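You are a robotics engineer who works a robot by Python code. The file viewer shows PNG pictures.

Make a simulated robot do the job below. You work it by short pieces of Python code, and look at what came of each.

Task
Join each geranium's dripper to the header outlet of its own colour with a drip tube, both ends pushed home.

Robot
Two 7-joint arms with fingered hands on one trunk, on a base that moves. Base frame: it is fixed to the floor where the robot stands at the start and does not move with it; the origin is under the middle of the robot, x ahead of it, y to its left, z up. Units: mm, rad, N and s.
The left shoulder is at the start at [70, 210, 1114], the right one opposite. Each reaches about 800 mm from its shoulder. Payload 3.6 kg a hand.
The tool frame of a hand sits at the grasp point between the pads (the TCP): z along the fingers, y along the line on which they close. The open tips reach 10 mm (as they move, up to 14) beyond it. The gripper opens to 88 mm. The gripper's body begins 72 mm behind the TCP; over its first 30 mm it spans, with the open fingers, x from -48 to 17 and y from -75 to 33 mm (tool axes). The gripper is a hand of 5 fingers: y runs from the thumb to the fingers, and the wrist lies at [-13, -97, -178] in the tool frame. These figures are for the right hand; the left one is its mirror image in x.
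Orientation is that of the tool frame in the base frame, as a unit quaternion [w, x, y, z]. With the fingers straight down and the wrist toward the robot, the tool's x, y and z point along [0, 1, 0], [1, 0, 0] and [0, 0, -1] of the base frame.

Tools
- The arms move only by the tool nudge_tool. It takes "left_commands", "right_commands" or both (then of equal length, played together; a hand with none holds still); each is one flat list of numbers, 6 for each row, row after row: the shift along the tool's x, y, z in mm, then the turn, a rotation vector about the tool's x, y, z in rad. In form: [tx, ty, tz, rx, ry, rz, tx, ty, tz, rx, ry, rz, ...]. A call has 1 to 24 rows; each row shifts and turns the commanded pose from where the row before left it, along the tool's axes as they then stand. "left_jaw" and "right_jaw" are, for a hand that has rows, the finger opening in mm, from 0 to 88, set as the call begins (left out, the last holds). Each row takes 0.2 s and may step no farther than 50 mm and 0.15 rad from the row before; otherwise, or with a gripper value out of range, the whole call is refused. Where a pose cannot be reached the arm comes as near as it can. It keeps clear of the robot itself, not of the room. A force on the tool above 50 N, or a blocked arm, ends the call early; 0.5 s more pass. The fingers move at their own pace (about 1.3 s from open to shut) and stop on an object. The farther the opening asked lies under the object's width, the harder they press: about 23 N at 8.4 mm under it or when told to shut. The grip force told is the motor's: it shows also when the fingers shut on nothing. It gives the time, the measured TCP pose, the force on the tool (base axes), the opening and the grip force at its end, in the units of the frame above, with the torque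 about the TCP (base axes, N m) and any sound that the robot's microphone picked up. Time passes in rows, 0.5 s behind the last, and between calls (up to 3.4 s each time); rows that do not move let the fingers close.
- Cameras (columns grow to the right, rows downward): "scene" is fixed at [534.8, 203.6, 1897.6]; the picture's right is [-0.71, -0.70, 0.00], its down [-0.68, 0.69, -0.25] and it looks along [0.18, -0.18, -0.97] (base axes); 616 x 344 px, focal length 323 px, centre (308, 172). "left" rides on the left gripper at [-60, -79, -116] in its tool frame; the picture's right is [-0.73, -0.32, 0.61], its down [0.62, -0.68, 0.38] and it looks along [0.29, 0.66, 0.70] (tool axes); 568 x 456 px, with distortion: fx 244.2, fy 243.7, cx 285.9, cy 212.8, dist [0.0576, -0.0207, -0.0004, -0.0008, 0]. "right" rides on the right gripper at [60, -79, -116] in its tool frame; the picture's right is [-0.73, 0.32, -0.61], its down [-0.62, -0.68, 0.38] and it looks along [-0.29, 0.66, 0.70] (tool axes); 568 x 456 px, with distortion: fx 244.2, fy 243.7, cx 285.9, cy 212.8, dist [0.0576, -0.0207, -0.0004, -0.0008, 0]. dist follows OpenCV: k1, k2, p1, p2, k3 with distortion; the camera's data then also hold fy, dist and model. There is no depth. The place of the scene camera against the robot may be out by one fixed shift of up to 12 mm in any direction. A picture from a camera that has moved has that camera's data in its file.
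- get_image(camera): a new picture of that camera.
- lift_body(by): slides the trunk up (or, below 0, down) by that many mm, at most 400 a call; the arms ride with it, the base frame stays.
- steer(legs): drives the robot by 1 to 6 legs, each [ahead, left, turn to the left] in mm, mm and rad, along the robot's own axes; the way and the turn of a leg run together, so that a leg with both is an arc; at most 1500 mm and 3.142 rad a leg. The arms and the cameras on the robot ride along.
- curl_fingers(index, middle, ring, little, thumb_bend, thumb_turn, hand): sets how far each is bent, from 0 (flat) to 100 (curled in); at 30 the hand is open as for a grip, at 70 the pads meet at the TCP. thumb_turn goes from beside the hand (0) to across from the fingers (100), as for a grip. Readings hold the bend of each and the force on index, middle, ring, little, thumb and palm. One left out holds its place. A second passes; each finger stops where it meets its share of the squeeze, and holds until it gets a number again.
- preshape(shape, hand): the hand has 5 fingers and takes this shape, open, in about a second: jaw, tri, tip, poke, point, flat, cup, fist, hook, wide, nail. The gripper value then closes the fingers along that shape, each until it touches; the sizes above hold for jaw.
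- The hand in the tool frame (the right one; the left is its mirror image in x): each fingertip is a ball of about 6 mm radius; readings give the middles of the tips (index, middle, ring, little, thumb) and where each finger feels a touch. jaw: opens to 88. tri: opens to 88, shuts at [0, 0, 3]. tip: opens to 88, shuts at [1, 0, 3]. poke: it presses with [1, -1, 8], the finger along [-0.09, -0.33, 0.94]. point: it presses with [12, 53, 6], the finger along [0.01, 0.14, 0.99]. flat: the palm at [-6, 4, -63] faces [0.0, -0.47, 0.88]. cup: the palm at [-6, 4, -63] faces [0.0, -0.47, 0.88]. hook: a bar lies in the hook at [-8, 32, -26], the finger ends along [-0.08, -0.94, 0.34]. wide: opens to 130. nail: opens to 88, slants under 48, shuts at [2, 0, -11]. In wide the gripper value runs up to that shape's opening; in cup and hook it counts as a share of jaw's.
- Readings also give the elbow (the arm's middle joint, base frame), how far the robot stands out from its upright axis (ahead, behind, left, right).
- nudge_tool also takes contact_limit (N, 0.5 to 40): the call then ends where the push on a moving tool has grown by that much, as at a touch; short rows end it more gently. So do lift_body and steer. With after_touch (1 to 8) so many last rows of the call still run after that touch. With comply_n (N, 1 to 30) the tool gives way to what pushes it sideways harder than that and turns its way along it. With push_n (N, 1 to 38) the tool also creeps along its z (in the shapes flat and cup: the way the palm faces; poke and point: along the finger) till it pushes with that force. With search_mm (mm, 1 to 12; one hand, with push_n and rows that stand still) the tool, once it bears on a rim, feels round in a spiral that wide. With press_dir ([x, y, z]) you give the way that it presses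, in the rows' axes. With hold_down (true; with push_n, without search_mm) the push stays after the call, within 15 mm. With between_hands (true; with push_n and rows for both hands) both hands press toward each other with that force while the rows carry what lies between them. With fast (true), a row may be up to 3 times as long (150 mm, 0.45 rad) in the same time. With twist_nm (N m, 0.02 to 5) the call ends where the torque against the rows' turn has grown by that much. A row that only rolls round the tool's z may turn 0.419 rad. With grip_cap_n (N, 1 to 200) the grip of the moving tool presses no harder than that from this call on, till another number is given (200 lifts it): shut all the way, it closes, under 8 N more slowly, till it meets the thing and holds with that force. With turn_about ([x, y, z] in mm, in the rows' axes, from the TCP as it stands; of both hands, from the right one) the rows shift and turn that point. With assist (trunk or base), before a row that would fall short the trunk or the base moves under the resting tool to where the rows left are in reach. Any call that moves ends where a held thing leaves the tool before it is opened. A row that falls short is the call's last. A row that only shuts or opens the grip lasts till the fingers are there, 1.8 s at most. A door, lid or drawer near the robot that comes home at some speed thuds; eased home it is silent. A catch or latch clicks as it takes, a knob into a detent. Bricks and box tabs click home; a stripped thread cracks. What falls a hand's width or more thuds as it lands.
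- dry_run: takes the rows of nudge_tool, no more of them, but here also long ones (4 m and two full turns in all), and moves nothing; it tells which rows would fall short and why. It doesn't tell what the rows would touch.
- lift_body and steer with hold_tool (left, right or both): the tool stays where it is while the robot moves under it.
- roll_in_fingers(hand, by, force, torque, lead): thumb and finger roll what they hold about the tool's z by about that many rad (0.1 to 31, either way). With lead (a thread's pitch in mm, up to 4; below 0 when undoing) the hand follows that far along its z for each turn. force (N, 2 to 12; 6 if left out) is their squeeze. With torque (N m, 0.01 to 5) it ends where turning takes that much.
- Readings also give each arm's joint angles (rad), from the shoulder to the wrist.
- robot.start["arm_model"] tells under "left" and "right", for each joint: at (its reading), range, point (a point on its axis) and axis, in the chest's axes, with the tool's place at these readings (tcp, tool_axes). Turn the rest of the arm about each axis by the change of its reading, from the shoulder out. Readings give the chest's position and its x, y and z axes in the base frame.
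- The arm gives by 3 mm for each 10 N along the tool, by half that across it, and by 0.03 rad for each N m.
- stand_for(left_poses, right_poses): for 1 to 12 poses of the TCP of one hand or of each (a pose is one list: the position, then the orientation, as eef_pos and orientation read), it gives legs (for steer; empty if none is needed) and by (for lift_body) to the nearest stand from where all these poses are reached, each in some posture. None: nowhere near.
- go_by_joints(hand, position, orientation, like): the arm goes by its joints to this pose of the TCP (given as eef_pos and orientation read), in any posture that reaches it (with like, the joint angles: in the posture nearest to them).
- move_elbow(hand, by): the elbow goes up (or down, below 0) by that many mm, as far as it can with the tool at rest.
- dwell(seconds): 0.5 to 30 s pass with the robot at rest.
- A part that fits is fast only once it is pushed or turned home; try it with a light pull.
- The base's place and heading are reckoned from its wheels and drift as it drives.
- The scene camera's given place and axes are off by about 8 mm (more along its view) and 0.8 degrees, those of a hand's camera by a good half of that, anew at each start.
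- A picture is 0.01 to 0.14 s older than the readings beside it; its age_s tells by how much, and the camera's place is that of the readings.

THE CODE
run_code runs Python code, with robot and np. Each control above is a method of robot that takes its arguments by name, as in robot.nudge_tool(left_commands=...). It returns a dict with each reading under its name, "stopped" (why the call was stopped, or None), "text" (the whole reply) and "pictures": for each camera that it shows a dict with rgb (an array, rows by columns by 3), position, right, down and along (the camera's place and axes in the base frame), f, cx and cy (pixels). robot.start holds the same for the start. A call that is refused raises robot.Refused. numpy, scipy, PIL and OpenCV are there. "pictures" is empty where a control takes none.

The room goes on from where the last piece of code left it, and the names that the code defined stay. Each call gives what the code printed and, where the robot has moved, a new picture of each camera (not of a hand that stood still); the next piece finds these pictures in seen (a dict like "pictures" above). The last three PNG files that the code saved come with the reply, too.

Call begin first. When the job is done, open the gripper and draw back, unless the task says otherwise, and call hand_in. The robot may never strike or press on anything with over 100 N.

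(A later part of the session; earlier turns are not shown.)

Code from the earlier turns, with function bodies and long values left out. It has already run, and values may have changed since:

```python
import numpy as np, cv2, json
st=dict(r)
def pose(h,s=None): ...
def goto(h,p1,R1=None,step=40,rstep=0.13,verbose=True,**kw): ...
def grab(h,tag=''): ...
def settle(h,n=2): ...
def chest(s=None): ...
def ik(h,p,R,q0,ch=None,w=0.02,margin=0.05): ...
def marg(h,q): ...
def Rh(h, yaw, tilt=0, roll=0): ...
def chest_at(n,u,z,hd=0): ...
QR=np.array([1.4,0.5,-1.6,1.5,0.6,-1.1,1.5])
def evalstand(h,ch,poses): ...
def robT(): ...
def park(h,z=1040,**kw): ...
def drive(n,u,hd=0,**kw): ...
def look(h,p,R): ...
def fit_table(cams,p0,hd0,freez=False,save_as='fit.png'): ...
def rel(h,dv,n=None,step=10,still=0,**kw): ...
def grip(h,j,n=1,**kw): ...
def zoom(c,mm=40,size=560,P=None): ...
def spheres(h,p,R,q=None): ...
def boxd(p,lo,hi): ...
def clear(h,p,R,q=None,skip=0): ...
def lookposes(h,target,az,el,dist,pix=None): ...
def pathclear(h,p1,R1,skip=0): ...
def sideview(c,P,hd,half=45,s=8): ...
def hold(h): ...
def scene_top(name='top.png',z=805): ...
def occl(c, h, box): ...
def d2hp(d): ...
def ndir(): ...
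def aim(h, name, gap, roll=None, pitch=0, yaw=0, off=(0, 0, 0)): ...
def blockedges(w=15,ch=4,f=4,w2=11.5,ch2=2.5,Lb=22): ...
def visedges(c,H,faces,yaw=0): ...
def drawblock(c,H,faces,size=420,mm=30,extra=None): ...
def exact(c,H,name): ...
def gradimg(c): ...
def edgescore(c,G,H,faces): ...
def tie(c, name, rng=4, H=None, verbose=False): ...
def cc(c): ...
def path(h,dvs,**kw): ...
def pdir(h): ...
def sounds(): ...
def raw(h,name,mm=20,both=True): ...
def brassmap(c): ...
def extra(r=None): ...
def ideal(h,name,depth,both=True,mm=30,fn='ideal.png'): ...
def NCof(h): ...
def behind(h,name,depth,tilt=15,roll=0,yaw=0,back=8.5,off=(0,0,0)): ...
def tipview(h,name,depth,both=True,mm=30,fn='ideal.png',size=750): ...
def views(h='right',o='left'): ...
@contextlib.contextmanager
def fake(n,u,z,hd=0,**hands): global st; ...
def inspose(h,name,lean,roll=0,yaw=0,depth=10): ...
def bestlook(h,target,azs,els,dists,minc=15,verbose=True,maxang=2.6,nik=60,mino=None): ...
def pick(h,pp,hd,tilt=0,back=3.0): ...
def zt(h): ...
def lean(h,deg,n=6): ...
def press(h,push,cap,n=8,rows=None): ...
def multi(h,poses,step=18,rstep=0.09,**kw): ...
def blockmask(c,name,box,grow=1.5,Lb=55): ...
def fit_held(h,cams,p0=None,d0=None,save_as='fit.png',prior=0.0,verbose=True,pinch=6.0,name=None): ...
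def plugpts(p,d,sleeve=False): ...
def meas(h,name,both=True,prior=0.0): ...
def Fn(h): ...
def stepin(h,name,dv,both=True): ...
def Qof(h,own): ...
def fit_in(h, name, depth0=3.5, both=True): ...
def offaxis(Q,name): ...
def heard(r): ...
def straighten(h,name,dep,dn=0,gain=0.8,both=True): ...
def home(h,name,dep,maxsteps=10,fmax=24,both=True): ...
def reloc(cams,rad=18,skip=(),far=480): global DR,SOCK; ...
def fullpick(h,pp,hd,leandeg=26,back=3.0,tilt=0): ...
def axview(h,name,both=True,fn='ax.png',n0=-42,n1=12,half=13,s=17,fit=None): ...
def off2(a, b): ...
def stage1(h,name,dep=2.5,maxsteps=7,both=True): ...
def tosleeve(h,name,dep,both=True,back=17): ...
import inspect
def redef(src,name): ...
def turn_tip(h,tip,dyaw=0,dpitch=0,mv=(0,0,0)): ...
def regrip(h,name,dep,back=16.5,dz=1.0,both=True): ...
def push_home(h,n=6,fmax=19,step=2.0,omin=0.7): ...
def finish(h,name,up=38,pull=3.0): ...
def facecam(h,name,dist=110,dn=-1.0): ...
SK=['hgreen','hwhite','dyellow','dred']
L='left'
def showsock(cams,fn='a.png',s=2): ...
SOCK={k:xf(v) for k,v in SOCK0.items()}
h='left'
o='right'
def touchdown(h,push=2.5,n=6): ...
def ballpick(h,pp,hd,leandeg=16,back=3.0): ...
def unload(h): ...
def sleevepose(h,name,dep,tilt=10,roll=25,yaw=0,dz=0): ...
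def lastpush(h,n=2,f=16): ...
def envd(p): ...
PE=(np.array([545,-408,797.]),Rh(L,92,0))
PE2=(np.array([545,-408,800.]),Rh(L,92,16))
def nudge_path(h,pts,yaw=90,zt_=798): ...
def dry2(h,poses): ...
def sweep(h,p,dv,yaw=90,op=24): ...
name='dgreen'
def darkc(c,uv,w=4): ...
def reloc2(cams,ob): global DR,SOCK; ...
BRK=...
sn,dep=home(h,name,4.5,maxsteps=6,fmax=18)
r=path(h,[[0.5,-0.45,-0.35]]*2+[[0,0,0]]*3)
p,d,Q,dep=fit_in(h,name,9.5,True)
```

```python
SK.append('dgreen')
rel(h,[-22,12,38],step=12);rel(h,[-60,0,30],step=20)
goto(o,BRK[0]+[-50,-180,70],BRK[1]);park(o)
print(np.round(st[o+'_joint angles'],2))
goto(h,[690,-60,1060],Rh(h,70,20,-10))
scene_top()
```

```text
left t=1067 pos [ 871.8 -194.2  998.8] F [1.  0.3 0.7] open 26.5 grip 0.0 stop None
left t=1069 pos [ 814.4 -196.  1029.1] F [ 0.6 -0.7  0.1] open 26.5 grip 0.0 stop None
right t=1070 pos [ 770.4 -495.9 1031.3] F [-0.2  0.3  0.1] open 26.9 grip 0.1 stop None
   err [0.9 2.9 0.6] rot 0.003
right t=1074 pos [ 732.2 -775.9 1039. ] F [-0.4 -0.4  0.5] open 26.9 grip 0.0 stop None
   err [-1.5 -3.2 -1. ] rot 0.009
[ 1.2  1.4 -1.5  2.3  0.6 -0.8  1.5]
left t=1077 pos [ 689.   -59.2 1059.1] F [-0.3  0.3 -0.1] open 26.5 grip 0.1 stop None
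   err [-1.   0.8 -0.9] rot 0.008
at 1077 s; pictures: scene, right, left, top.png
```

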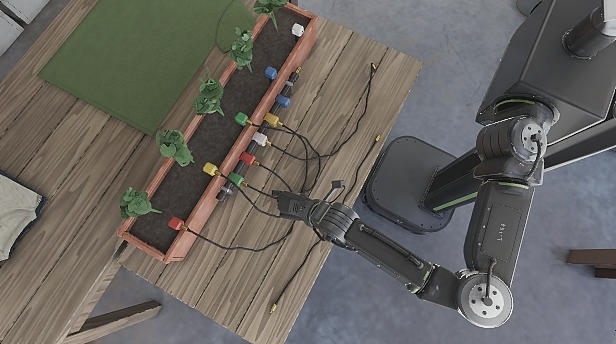

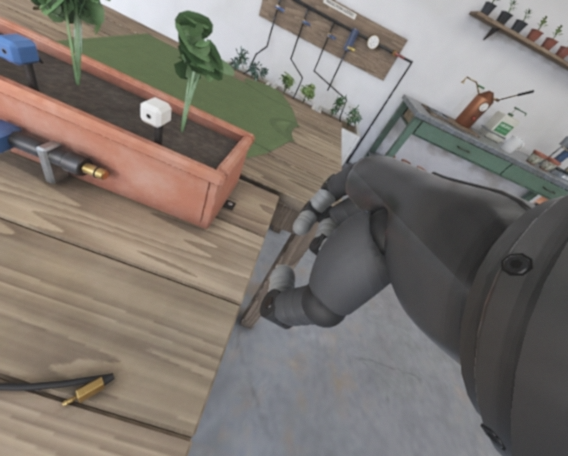

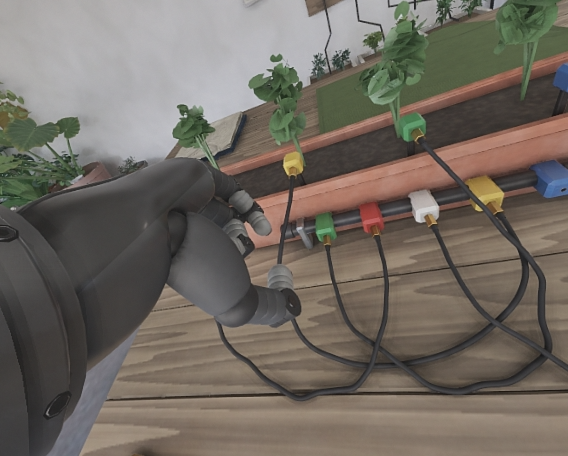

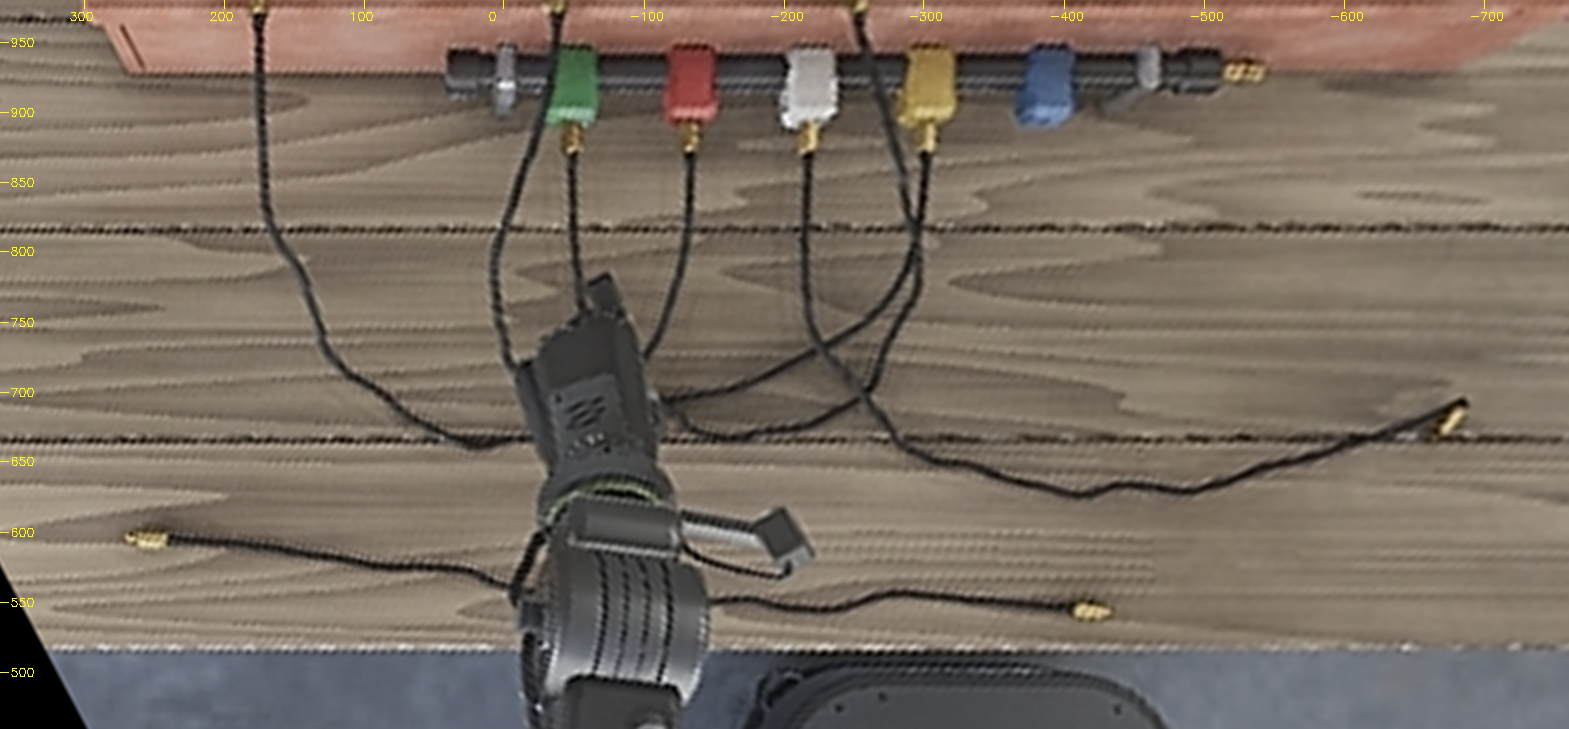

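```python
for u in [-620,-700]:
  for z in [1270,1320]:
    ch=chest_at(245,u,z);print(u,z,evalstand(h,ch,[PE,PE2]))
    for tl in [3,8,13]:
        row=[]
        for rl in [-5,0,5,10]:
            p_,R_=inspose(h,'hblue',tl,rl,0);q,e,er,_=ik(h,p_,R_,QR,ch)
            A=spheres(h,p_,R_)
            row.append((rl,round(envd(A[5][0])-23),round(envd(A[3][0])-50),round(marg(h,q),2) if e<1.5 else None))
        print('  ',tl,row)
```

```text
-620 1270  0.32  0.37
   3 [(-5, 10, 25, 0.05), (0, 18, 28, 0.09), (5, 19, 29, 0.14), (10, 8, 30, 0.18)]
   8 [(-5, 17, 27, 0.08), (0, 24, 30, 0.12), (5, 21, 33, 0.17), (10, 11, 35, 0.21)]
   13 [(-5, 24, 29, 0.1), (0, 31, 32, 0.14), (5, 26, 34, 0.18), (10, 17, 36, 0.22)]
-620 1320  0.51  0.56
   3 [(-5, 10, 25, None), (0, 18, 28, None), (5, 19, 29, None), (10, 8, 30, 0.19)]
   8 [(-5, 17, 27, None), (0, 24, 30, 0.19), (5, 21, 33, 0.21), (10, 11, 35, 0.25)]
   13 [(-5, 24, 29, 0.14), (0, 31, 32, 0.18), (5, 26, 34, 0.21), (10, 17, 36, 0.26)]
-700 1270  0.37  0.47
   3 [(-5, 10, 25, 0.11), (0, 18, 28, 0.15), (5, 19, 29, 0.19), (10, 8, 30, 0.22)]
   8 [(-5, 17, 27, 0.14), (0, 24, 30, 0.18), (5, 21, 33, 0.21), (10, 11, 35, 0.25)]
   13 [(-5, 24, 29, 0.14), (0, 31, 32, 0.18), (5, 26, 34, 0.22), (10, 17, 36, 0.26)]
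-700 1320  0.56  0.66
   3 [(-5, 10, 25, None), (0, 18, 28, None), (5, 19, 29, None), (10, 8, 30, None)]
   8 [(-5, 17, 27, 0.18), (0, 24, 30, 0.26), (5, 21, 33, 0.28), (10, 11, 35, 0.32)]
   13 [(-5, 24, 29, 0.2), (0, 31, 32, 0.24), (5, 26, 34, 0.28), (10, 17, 36, 0.32)]
at 1077 s; pictures: none, as the robot has not moved
```

```python
park(h)
drive(245,-700,0)
c1=look(L,[780,-420,950],Rh(L,60,35,0));c2=look(L,[790,-300,1010],Rh(L,35,40,0));c3=look(L,[800,-340,900],Rh(L,30,35,0))
reloc([c1,c2,c3],skip=SK,rad=14,far=400)
print({k:v.round(1).tolist() for k,v in SOCK.items() if k not in SK},chest()[0])
goto(h,[680,-385,920],Rh(h,75,25),verbose=False)
c2=look(h,[555,-385,862],Rh(h,92,22))
pp,hd=fit_table([c2],[545,-417,806.4],-92)
print(np.round(st[h+'_joint angles'],2))
```

```text
left t=1079 pos [ 734.  -311.3 1041.7] F [ 0.4  0.2 -0.7] open 26.5 grip 0.1 stop None
   err [0.3 1.5 1.7] rot 0.011
robot [247.238, -696.198, -0.001] None
reloc [ 3.8 13.1 -0.9] yaw deg 0.02 [(0, 'dblue'), (0, 'dwhite'), (1, 'dblue'), (2, 'hblue'), (2, 'dblue')] px [0.01, 0.03, 0.01, 0.05, 0.04]
{'hblue': [881.1, -361.6, 848.4], 'dblue': [930.9, -381.6, 968.7], 'dwhite': [931.3, -561.6, 968.7]} [ 249.1 -699.1 1266.8]
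plug [ 548.6 -411.1  806.4] heading -92.9 cost 11.4
[ 1.2  1.6 -2.2  2.1 -0.5 -0.2  2.1]
at 1092 s; pictures: scene, right, left, fit.png
```

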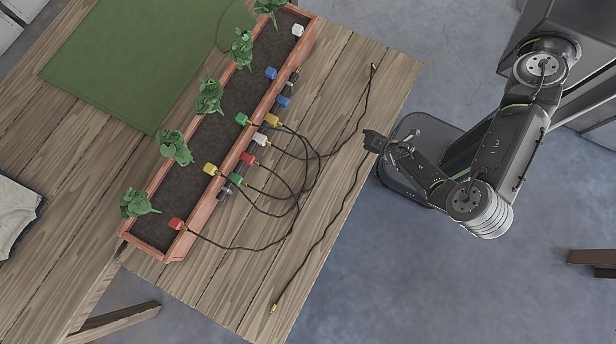

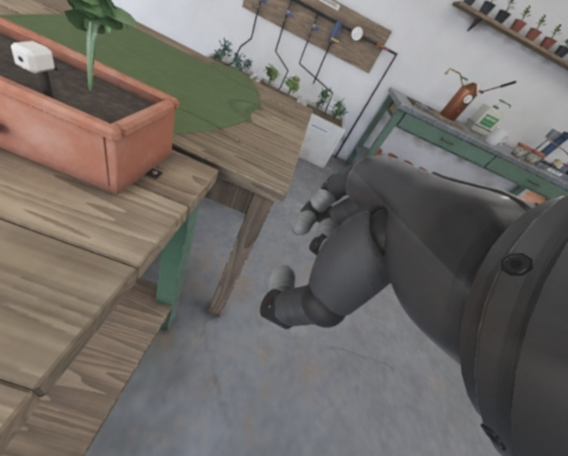

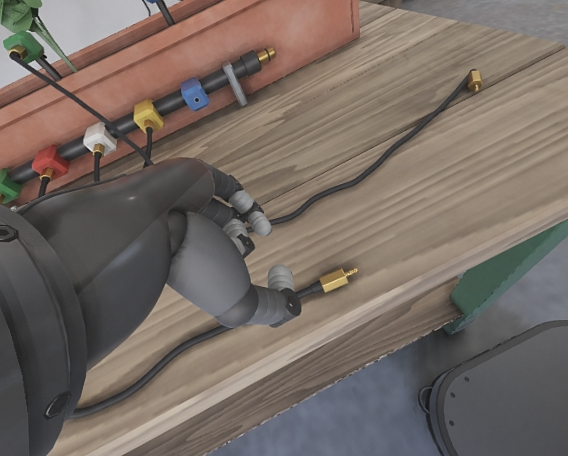

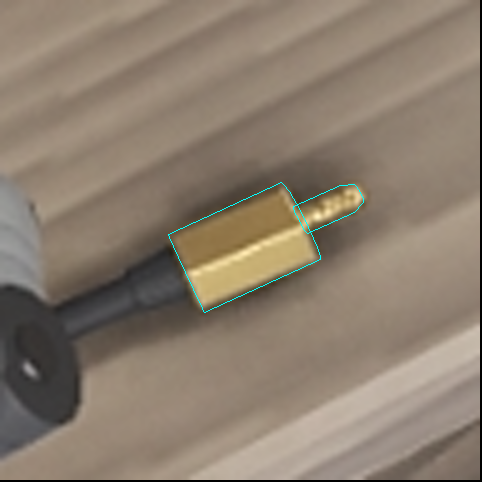

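```python
print(dry2(h,[([549,-406,830],Rh(h,93,0)),([549,-406,795],Rh(h,93,0)),([549,-409,797],Rh(h,93,17))]))
print(ballpick(h,pp,hd,18))
```

```text
every row is in reach
left t=1093 pos [ 555.1 -384.9  863.6] F [-0.   0.6 -0.7] open 23.6 grip 0.0 stop None
   tips [-2.2, 17.9, -11.1] [-1.5, -17.6, -11.4] ff [0.0, 0.1, 0.1, 0.0, 0.1, 0.0]
left t=1097 pos [ 551.6 -406.1  796.4] F [ 0.3 -0.4  1.2] open 23.9 grip 0.0 stop None
[[ 569.4 -409.2  807.4]
 [ 533.2 -407.4  809. ]] [ 548.6 -411.1  806.4]
   tips [-2.2, 17.9, -11.1] [-2.2, -18.3, -12.5] ff [0.0, 0.1, 0.0, 0.0, 0.0, 0.0] []
left t=1100 pos [ 551.1 -406.2  795.4] F [-0.3 -0.2  2.2] open 9.1 grip 4.5 stop None
   tips [-2.4, 8.5, -10.1] [-1.9, -12.8, -12.6] ff [4.5, 0.0, 0.0, 0.0, 4.0, 0.0] ['left_touch: [[-4.0, 4.5, -10.2], -, -, -, [-1.8, -9.2, -9.5]]']
left t=1102 pos [ 549.5 -408.   794.4] F [0.5 0.5 4.1] open 9.9 grip 5.1 stop None
   tips [-3.2, 8.3, -12.5] [-1.9, -12.8, -12.6] ff [5.7, 0.0, 0.0, 0.0, 4.2, 0.0] ['left_touch: [[-4.5, 6.5, -9.4], -, -, -, [-1.7, -8.4, -9.6]]']
left t=1103 pos [ 549.4 -407.9  793.9] F [-1.   0.8  5.5] open 9.2 grip 12.3 stop None
   tips [-4.8, 6.6, -12.4] [-2.3, -11.9, -12.7] ff [11.0, 0.0, 0.0, 0.0, 12.6, 0.0] ['left_touch: [[-5.4, 5.2, -12.6], -, -, -, [-2.9, -8.3, -11.0]]']
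left t=1104 pos [ 550.6 -406.2  795.9] F [ 1.2 -0.8  3.1] open 7.6 grip 5.1 stop None
   tips [-2.3, 8.8, -11.1] [-3.2, -13.4, -11.8] ff [5.8, 0.1, 0.0, 0.1, 5.1, 0.1] ['left_touch: [[-3.3, 5.8, -10.5], -, -, -, [-2.9, -8.5, -9.5]]']
left t=1105 pos [ 551.1 -407.2  796.4] F [-0.6  0.4 -0.1] open 7.4 grip 4.6 stop None
   tips [-3.2, 8.8, -9.8] [-3.1, -12.5, -10.4] ff [3.8, 0.0, 0.1, 0.1, 3.7, 0.1] ['left_touch: [[-2.8, 4.1, -11.2], -, -, -, [-2.7, -8.9, -10.4]]']
left t=1105 pos [ 551.4 -407.2  796.5] F [-0.6  0.2  0.1] open 6.9 grip 4.3 stop None
   tips [-3.2, 8.8, -9.8] [-3.1, -12.5, -10.4] ff [3.8, 0.1, 0.0, 0.1, 3.7, 0.0]
left t=1107 pos [ 550.8 -409.3  797.4] F [0.1 0.4 0. ] open 6.7 grip 3.5 stop None
   tips [-3.2, 8.8, -9.8] [-2.8, -13.3, -12.1] ff [3.2, 0.1, 0.0, 0.0, 3.2, 0.0] ['left_touch: [[-2.5, 3.9, -11.2], -, -, -, [-1.6, -7.7, -10.7]]']
left t=1109 pos [ 550.7 -409.3  797.3] F [0.5 0.  0.1] open 6.3 grip 10.3 stop None
   tips [-3.1, 7.6, -11.3] [-2.2, -12.4, -11.9] ff [8.5, 0.0, 0.0, 0.0, 8.7, 0.1]
left t=1110 pos [ 550.8 -409.3  797.3] F [ 0.3 -0.5 -0.1] open 6.0 grip 22.9 stop None
   tips [-2.4, 6.8, -11.8] [-1.3, -10.3, -12.0] ff [20.6, 0.0, 0.0, 0.0, 20.6, 0.0]
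   tips [-2.4, 6.8, -11.8] [-1.3, -10.3, -12.0] ff [20.6, 0.0, 0.0, 0.0, 20.6, 0.0] ['left_touch: [[-3.5, 5.1, -11.3], -, -, -, [-2.6, -7.4, -12.2]]']
left t=1110 pos [ 551.1 -409.   803.7] F [0.  0.7 0.5] open 6.0 grip 23.0 stop None
held t=1110 [ 548.7 -409.5  814.9] heading -89.8 pitch 4.8 | lean 13.2 side 3.1 pinch at -1.0 off [0.1 0.  0.2] cost 22
True
at 1111 s; pictures: scene, left, a.png, fit.png
```

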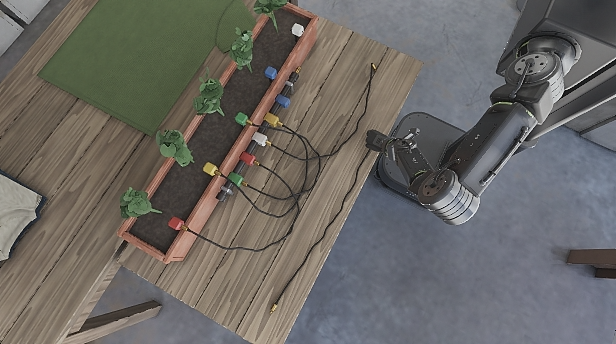

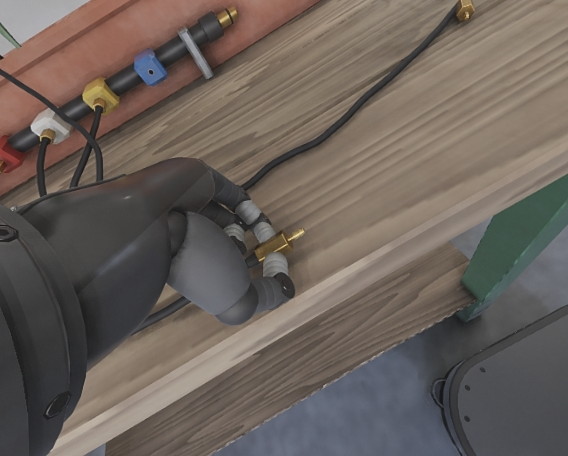

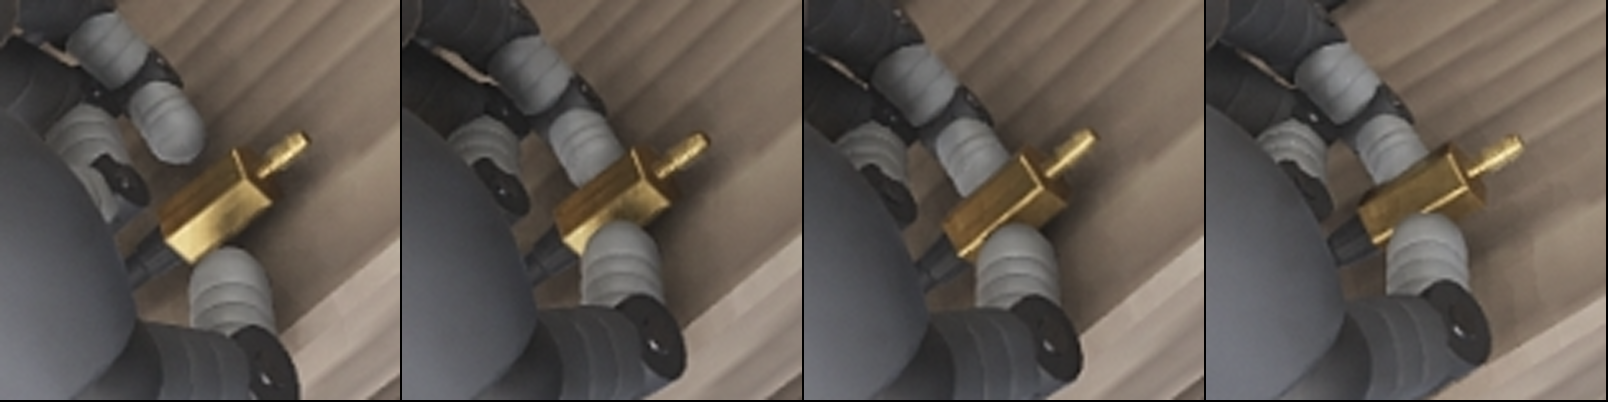

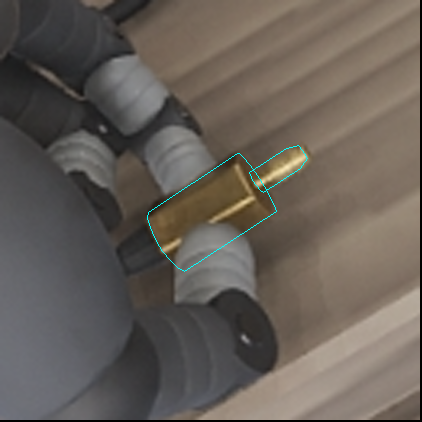

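```python
name='hblue'
WP=[([560,-420,860],Rh(h,88,18,0)),([640,-440,880],Rh(h,65,18,2)),([720,-410,875],Rh(h,35,16,4)),([795,-368,858],Rh(h,5,14,4))]
multi(h,WP,step=14);hold(h)
fit_held(h,[grab(h)])
pa,Ra=aim(h,name,14,roll=4,pitch=3)
A=spheres(h,pa,Ra);print(pa,[round(envd(a)-r) for a,r in A],dry2(h,[(pa,Ra),(pa+[24,0,0],Ra)]))
```

```text
left t=1117 pos [ 793.4 -369.5  859.1] F [-0.4  0.7  0.5] open 5.9 grip 23.1 stop None
   tips [-2.4, 6.8, -11.8] [-1.3, -10.3, -12.0] ff [20.9, 0.1, 0.0, 0.0, 20.9, 0.0] ['left_touch: [[-3.4, 4.1, -11.3], -, -, -, [-2.4, -6.7, -12.2]]']
held t=1117 [ 794.3 -370.4  869.1] heading -4.8 pitch 3.0 | lean 11.1 side -0.1 pinch at -0.6 off [-0.   0.1  0.1] cost 37
[ 846.2 -360.7  837.4] [14, 21, 24, 49, 91, 33, 74] every row is in reach
at 1119 s; pictures: scene, left, fit.png
```

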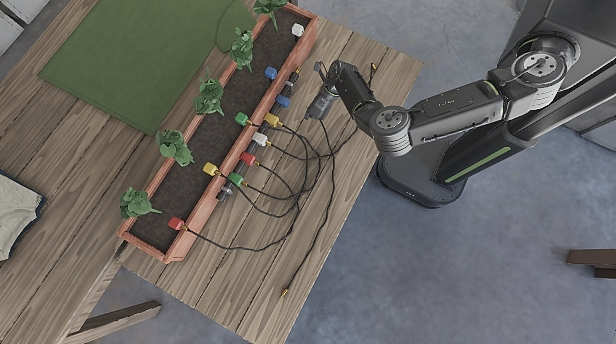

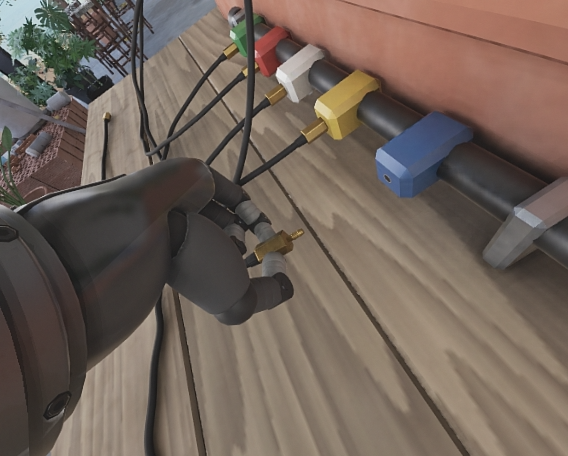

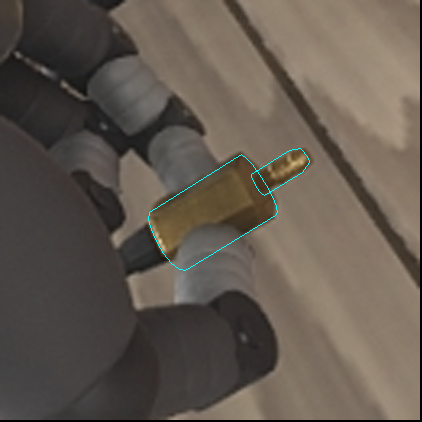

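```python
multi(h,[(pa+[-15,0,8],Ra),(pa,Ra)],step=10);hold(h)
with fake(*robT()[:2],chest()[0][2],left=(pa+[20,0,0],Ra)):
    BRK=bestlook('right',SOCK[name]-[12,0,0],[-100,-104,-108,-112],[8,12,16],[210,230,250,270,290],minc=20,mino=30)
print(pathclear('right',*BRK))
```

```text
left t=1125 pos [ 847.8 -360.6  836. ] F [-0.3  0.5 -0.6] open 5.3 grip 23.1 stop None
   tips [-3.3, 7.3, -10.0] [-2.1, -9.3, -12.5] ff [20.8, 0.1, 0.0, 0.1, 20.9, 0.1] ['left_touch: [[-2.4, 5.4, -10.9], -, -, -, [-2.6, -7.1, -12.4]]']
   cands 46 45
   0.17 [ 760.  -501.2  895.4] [0.74, -0.03, -1.09, 0.8, 1.94, -0.82, 1.85] [40. 58.] (-100, 16, 290, (142, 190))
   0.15 [ 750.8 -492.5  898.1] [0.7, 0.01, -1.12, 0.94, 1.87, -0.69, 2.01] [43. 56.] (-104, 16, 290, (142, 190))
[39.7 52.7 -0. ]
at 1125 s; pictures: scene, left
```

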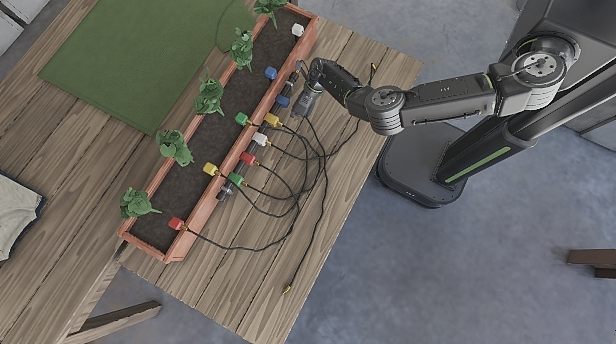

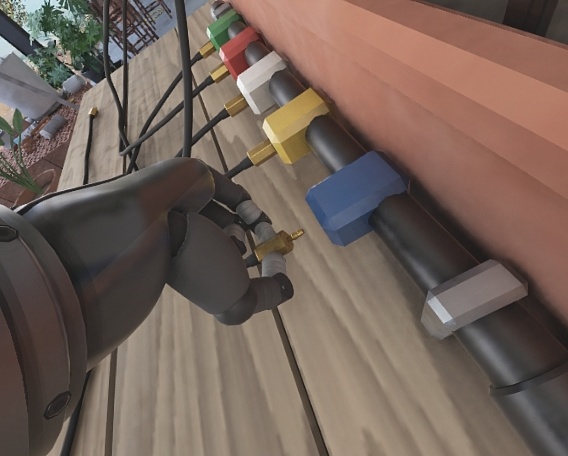

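```python
B2=bestlook('right',SOCK[name]-[12,0,0],[-102,-106],[12,16,19],[240,255,270],minc=20,mino=28)
if B2: BRK=B2
print(pathclear('right',*BRK))
goto(o,BRK[0]+[-20,-130,60],BRK[1]);goto(o,*BRK,step=25);settle(o)
p,d=fit_held(h,[tie(grab(h),name,verbose=True),tie(grab(o),name,verbose=True)])
axview(h,name,n0=-50,n1=10,s=15)
```

```text
cands 14 14
   0.10 [ 751.8 -469.5  894. ] [0.71, -0.07, -1.14, 0.87, 1.88, -0.64, 2.01] [39. 36.] (-106, 16, 270, (142, 190))
   0.10 [ 759.3 -478.1  891.3] [0.75, -0.11, -1.09, 0.73, 1.93, -0.76, 1.85] [36. 40.] (-102, 16, 270, (142, 190))
[39.1 36.3 -0. ]
right t=1134 pos [ 732.7 -597.3  954. ] F [ 0.8  0.2 -0.5] open 26.9 grip 0.0 stop None
   err [0.9 2.1 0. ] rot 0.006
right t=1137 pos [ 752.6 -471.1  894.5] F [ 0.3  0.1 -0.2] open 26.9 grip 0.0 stop None
   err [ 0.8 -1.6  0.5] rot 0.009
tie left [-0.6  1.3] mm [0.7 0.4 0.2]
tie right [1.  0.4] mm [ 0.8 -0.3 -0. ]
held t=1137 [ 850.9 -359.7  846.6] heading -0.6 pitch 6.9 | lean 7.1 side -0.9 pinch at -1.0 off [-0.1  0.4  0.5] cost 169
at 1137 s; pictures: scene, right, fit.png, ax.png
```

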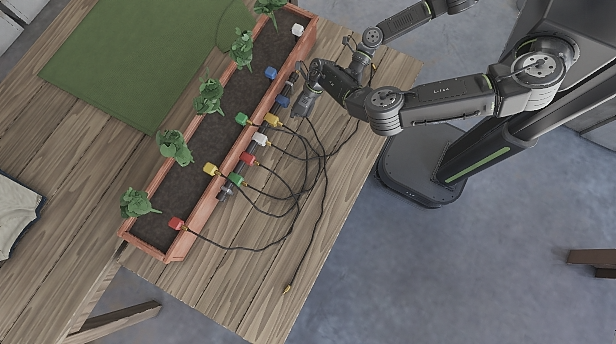

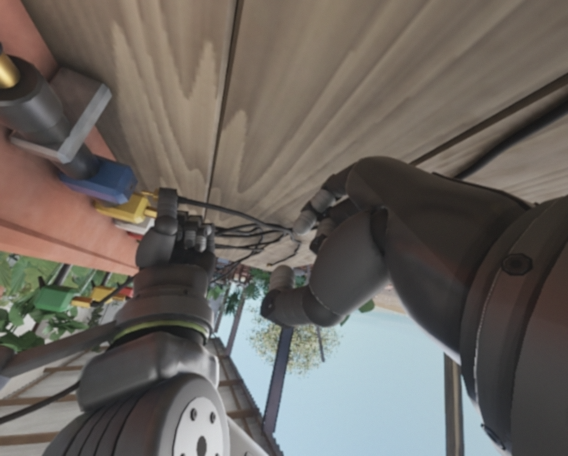

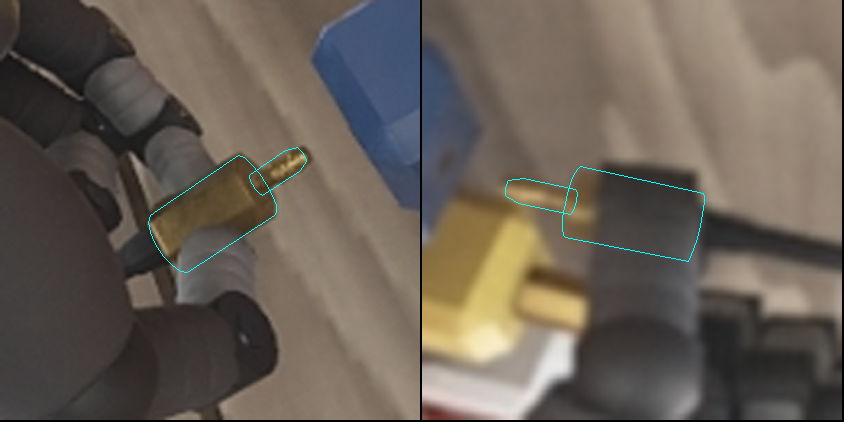

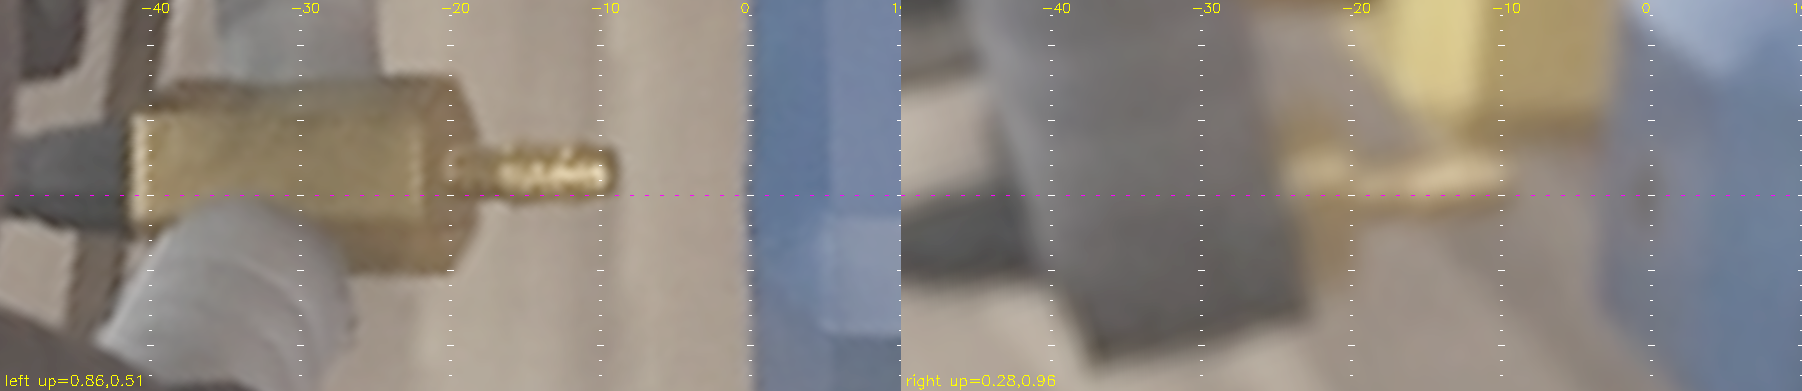

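```python
of=off2(1.5,1.3);print(of)
turn_tip(h,SOCK[name]+[-9,of[0],of[1]],0,-4,[4.5,-of[0],-of[1]])
print([round(envd(a)-r) for a,r in spheres(h,*pose(h))])
axview(h,name)
```

```text
[1.1 1. ]
left t=1138 pos [ 851.3 -360.5  836.4] F [ 0.5 -0.   0.1] open 5.9 grip 22.6 stop None
   err [-1.1 -1.   0.5] rot 0.003
[8, 14, 16, 42, 76, 22, 60]
at 1141 s; pictures: scene, left, ax.png
```

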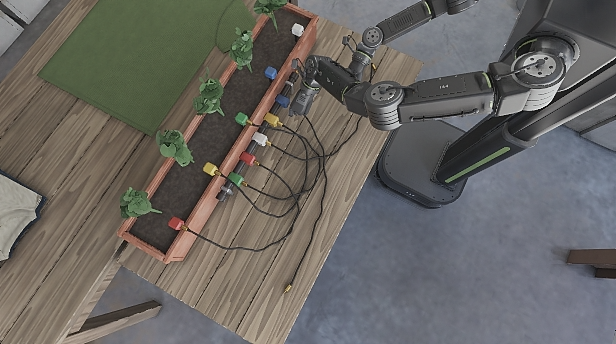

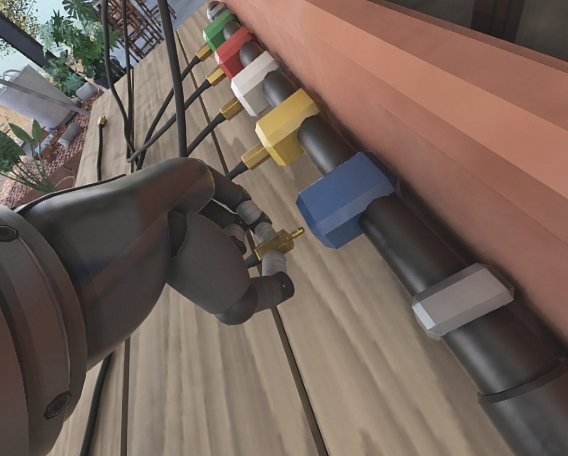

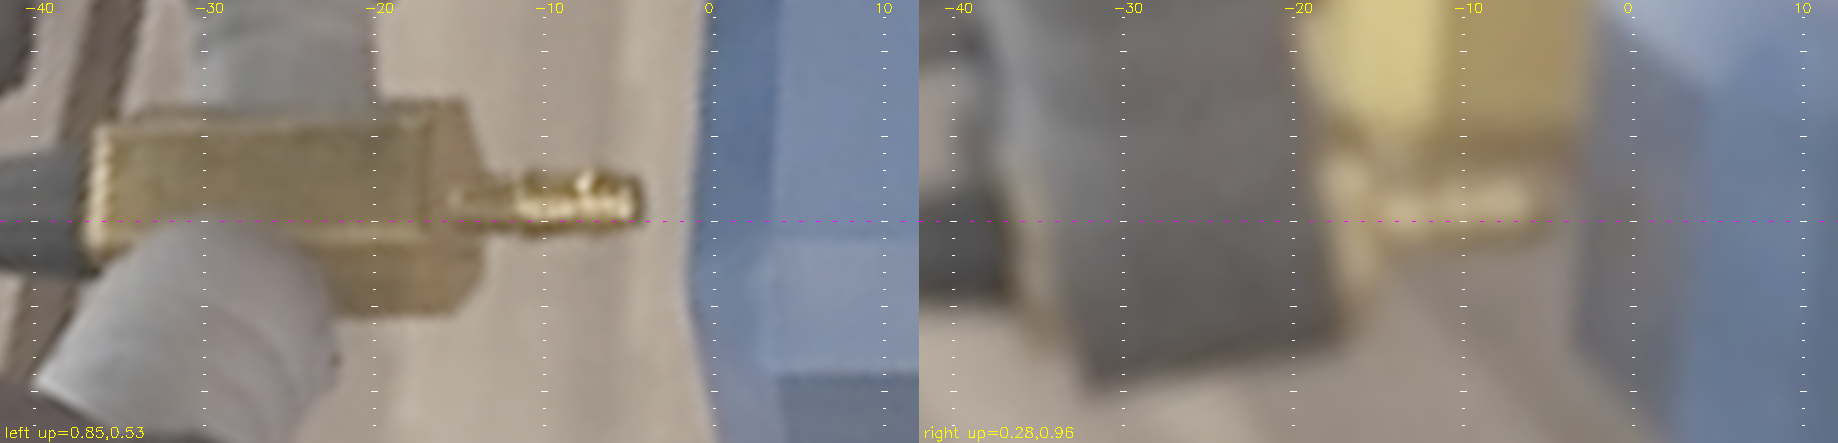

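```python
of=off2(1.3,1.2);print(of)
r=path(h,[[0.5,-of[0]/2,-of[1]/2]]*2+[[0,0,0]]*2);
axview(h,name);ia=axview.img.copy()
```

```text
[0.9 1. ]
left t=1146 pos [ 852.6 -361.3  837.3] F [-0.1 -0.9 -0.4] open 5.1 grip 22.7 stop None
at 1148 s; pictures: scene, ax.png
```

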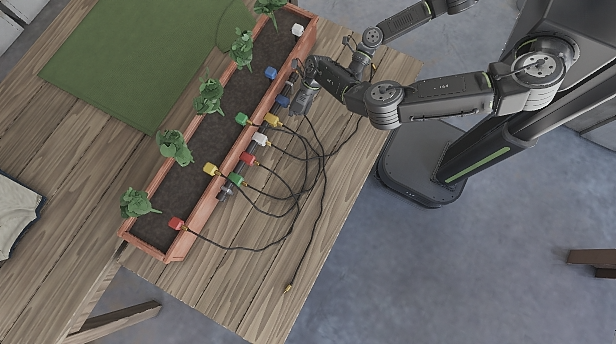

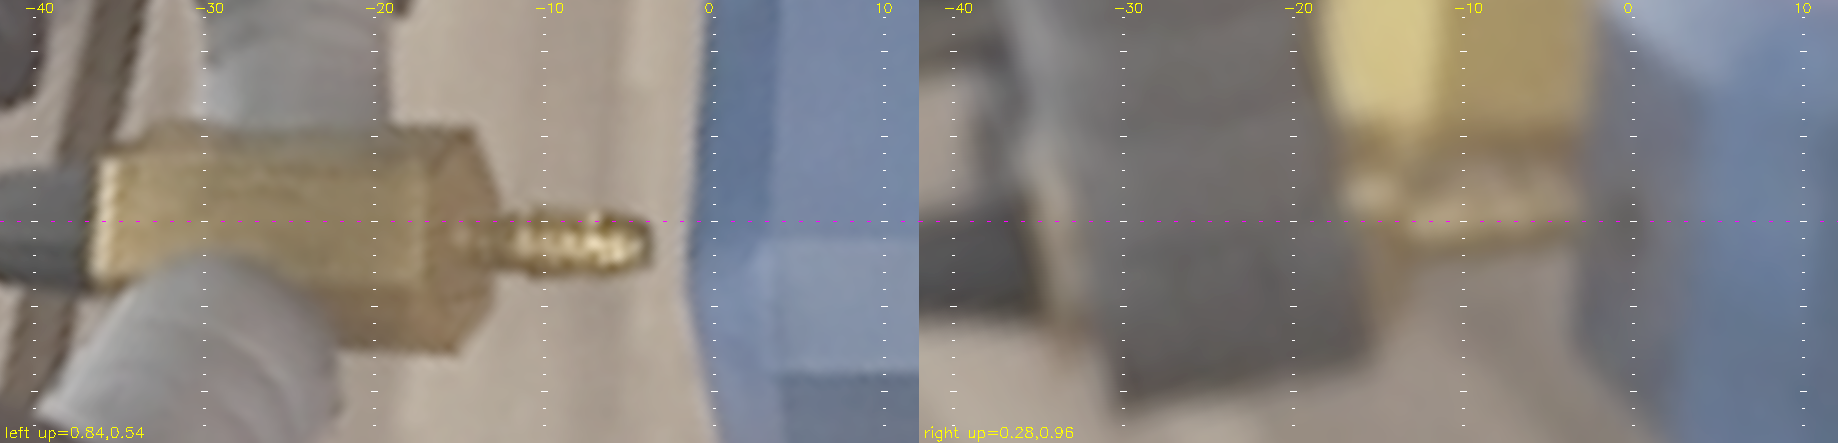

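```python
of=off2(-1.3,0.4);print(of)
r=path(h,[[0.5,-of[0]/2,-of[1]/2]]*2+[[1,0,0]]*6+[[0,0,0]]*2,contact_limit=5);print(r['stopped'],Fn(h))
p,d,Q,dep=fit_in(h,name,2.0,True);print(offaxis(p-4*d,name))
axview(h,name)
```

```text
[-2.2  1.1]
left t=1154 pos [ 859.8 -359.3  835.3] F [-3.2  0.  -0.3] open 5.1 grip 23.1 stop None
None [-3.5  0.3  0.1]
in hole: depth 0.9 heading -3.4 pitch 9.1 pinch at -0.6 off [ 0.1  0.6 -0.2] cost 100
[-0.   1.4 -3.9]
at 1154 s; pictures: scene, left, fit.png, ax.png
```

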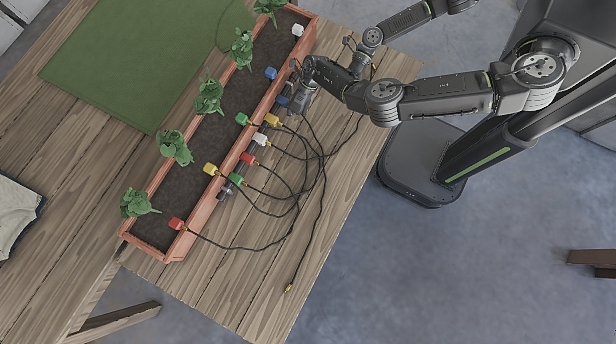

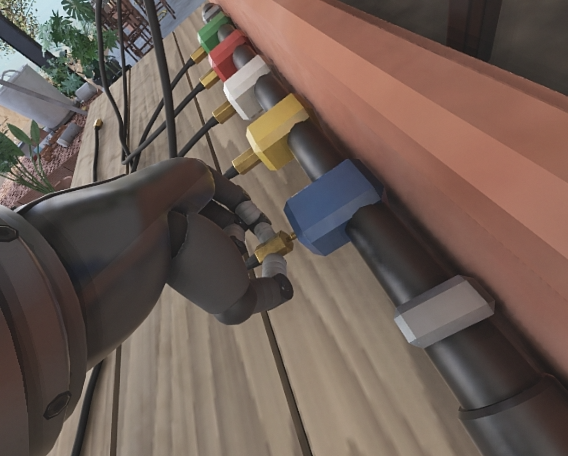

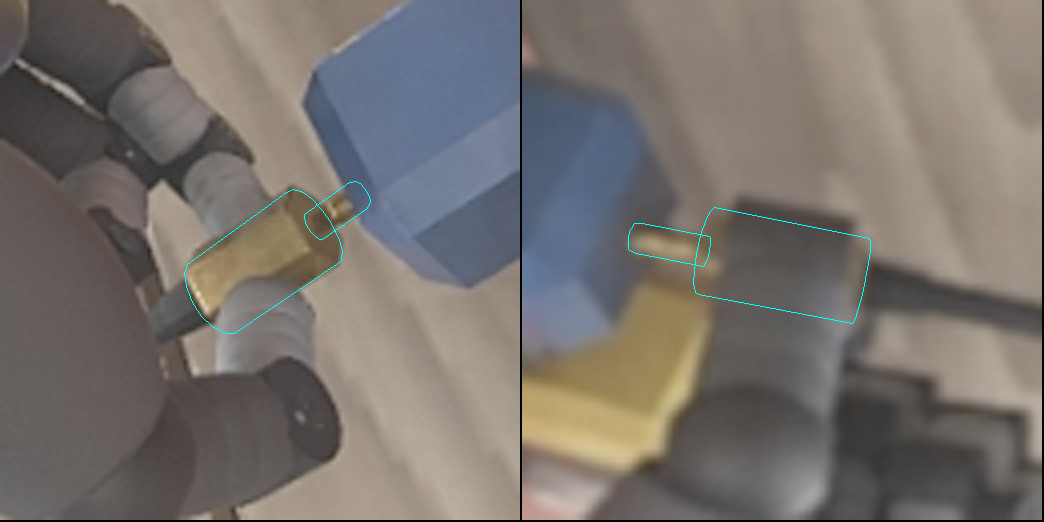

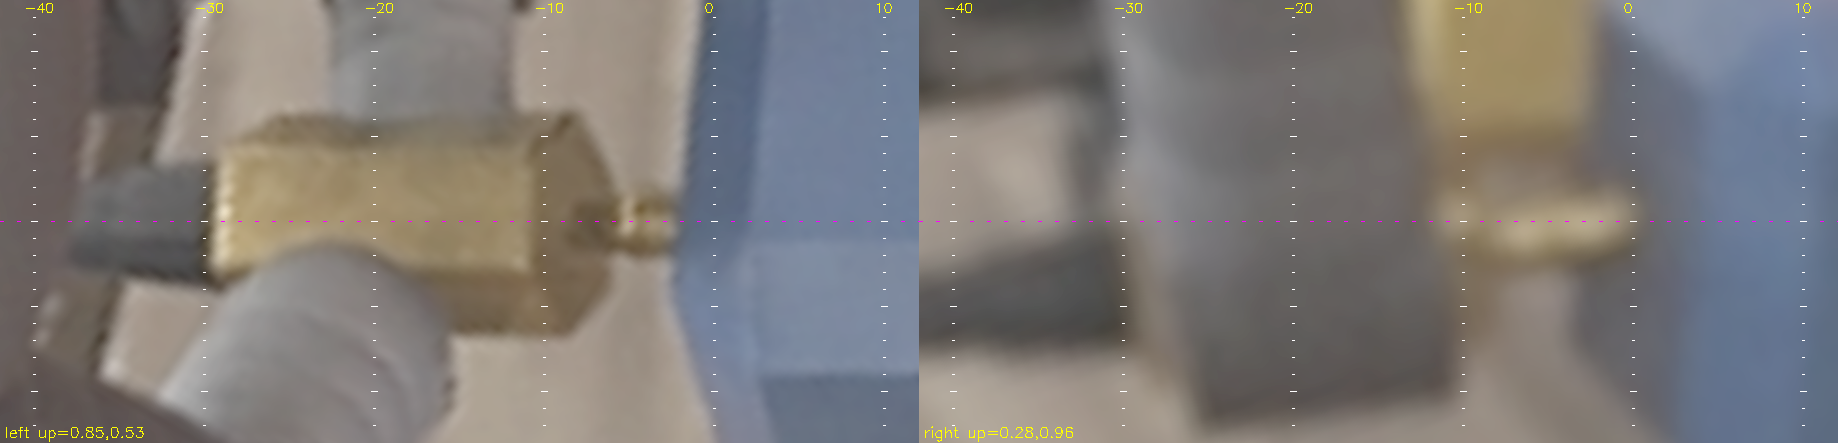

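```python
st.pop(h+'_mean force',None)
r=path(h,[[0.4,-0.5,1.1]]*3+[[0,0,0]]*2);print(Fn(h))
dep=stage1(h,name,2.0,maxsteps=4)
p,d,Q,dep=fit_in(h,name,dep,True)
axview(h,name)
```

```text
left t=1155 pos [ 859.5 -361.7  838. ] F [-5.6  1.8 -1. ] open 4.9 grip 23.1 stop None
[-5.2  2.1 -1.4]
in hole: depth 2.1 heading -2.6 pitch -1.8 pinch at -0.7 off [ 0.   0.9 -0.5] cost 128
left t=1156 pos [ 861.7 -361.6  837.9] F [-6.7  2.  -0.9] open 4.5 grip 23.1 stop None
   moved [ 2.  -1.  -0.7] F [-6.1  1.6 -1.2] []
in hole: depth 3.8 heading 4.3 pitch -2.9 pinch at -0.6 off [-0.1  0.7  0.1] cost 100
left t=1157 pos [ 861.6 -360.7  837.5] F [-7.8 -0.3 -0.7] open 4.4 grip 23.2 stop None
   moved [ 0.8  1.5 -1. ] F [-8.2  0.1  0.5] []
in hole: depth 3.8 heading 2.0 pitch 0.1 pinch at -0.2 off [-0.   0.8 -0. ] cost 103
left t=1158 pos [ 862.4 -360.6  836.5] F [-11.4  -0.2   0.5] open 4.2 grip 22.7 stop None
   moved [2.  0.7 0. ] F [-11.1  -0.7   0.6] []
in hole: depth 4.3 heading 1.8 pitch 0.3 pinch at 0.2 off [-0.   0.9 -0.7] cost 127
left t=1159 pos [ 863.4 -361.6  838.5] F [-13.3  -1.3  -0.8] open 4.1 grip 23.1 stop None
   moved [2.  0.6 0.1] F [-13.1  -1.4  -0.9] []
in hole: depth 3.4 heading -2.4 pitch 2.7 pinch at 2.5 off [-0.1 -0.3  0.9] cost 155
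at 1159 s; pictures: scene, left, fit.png, ax.png
```

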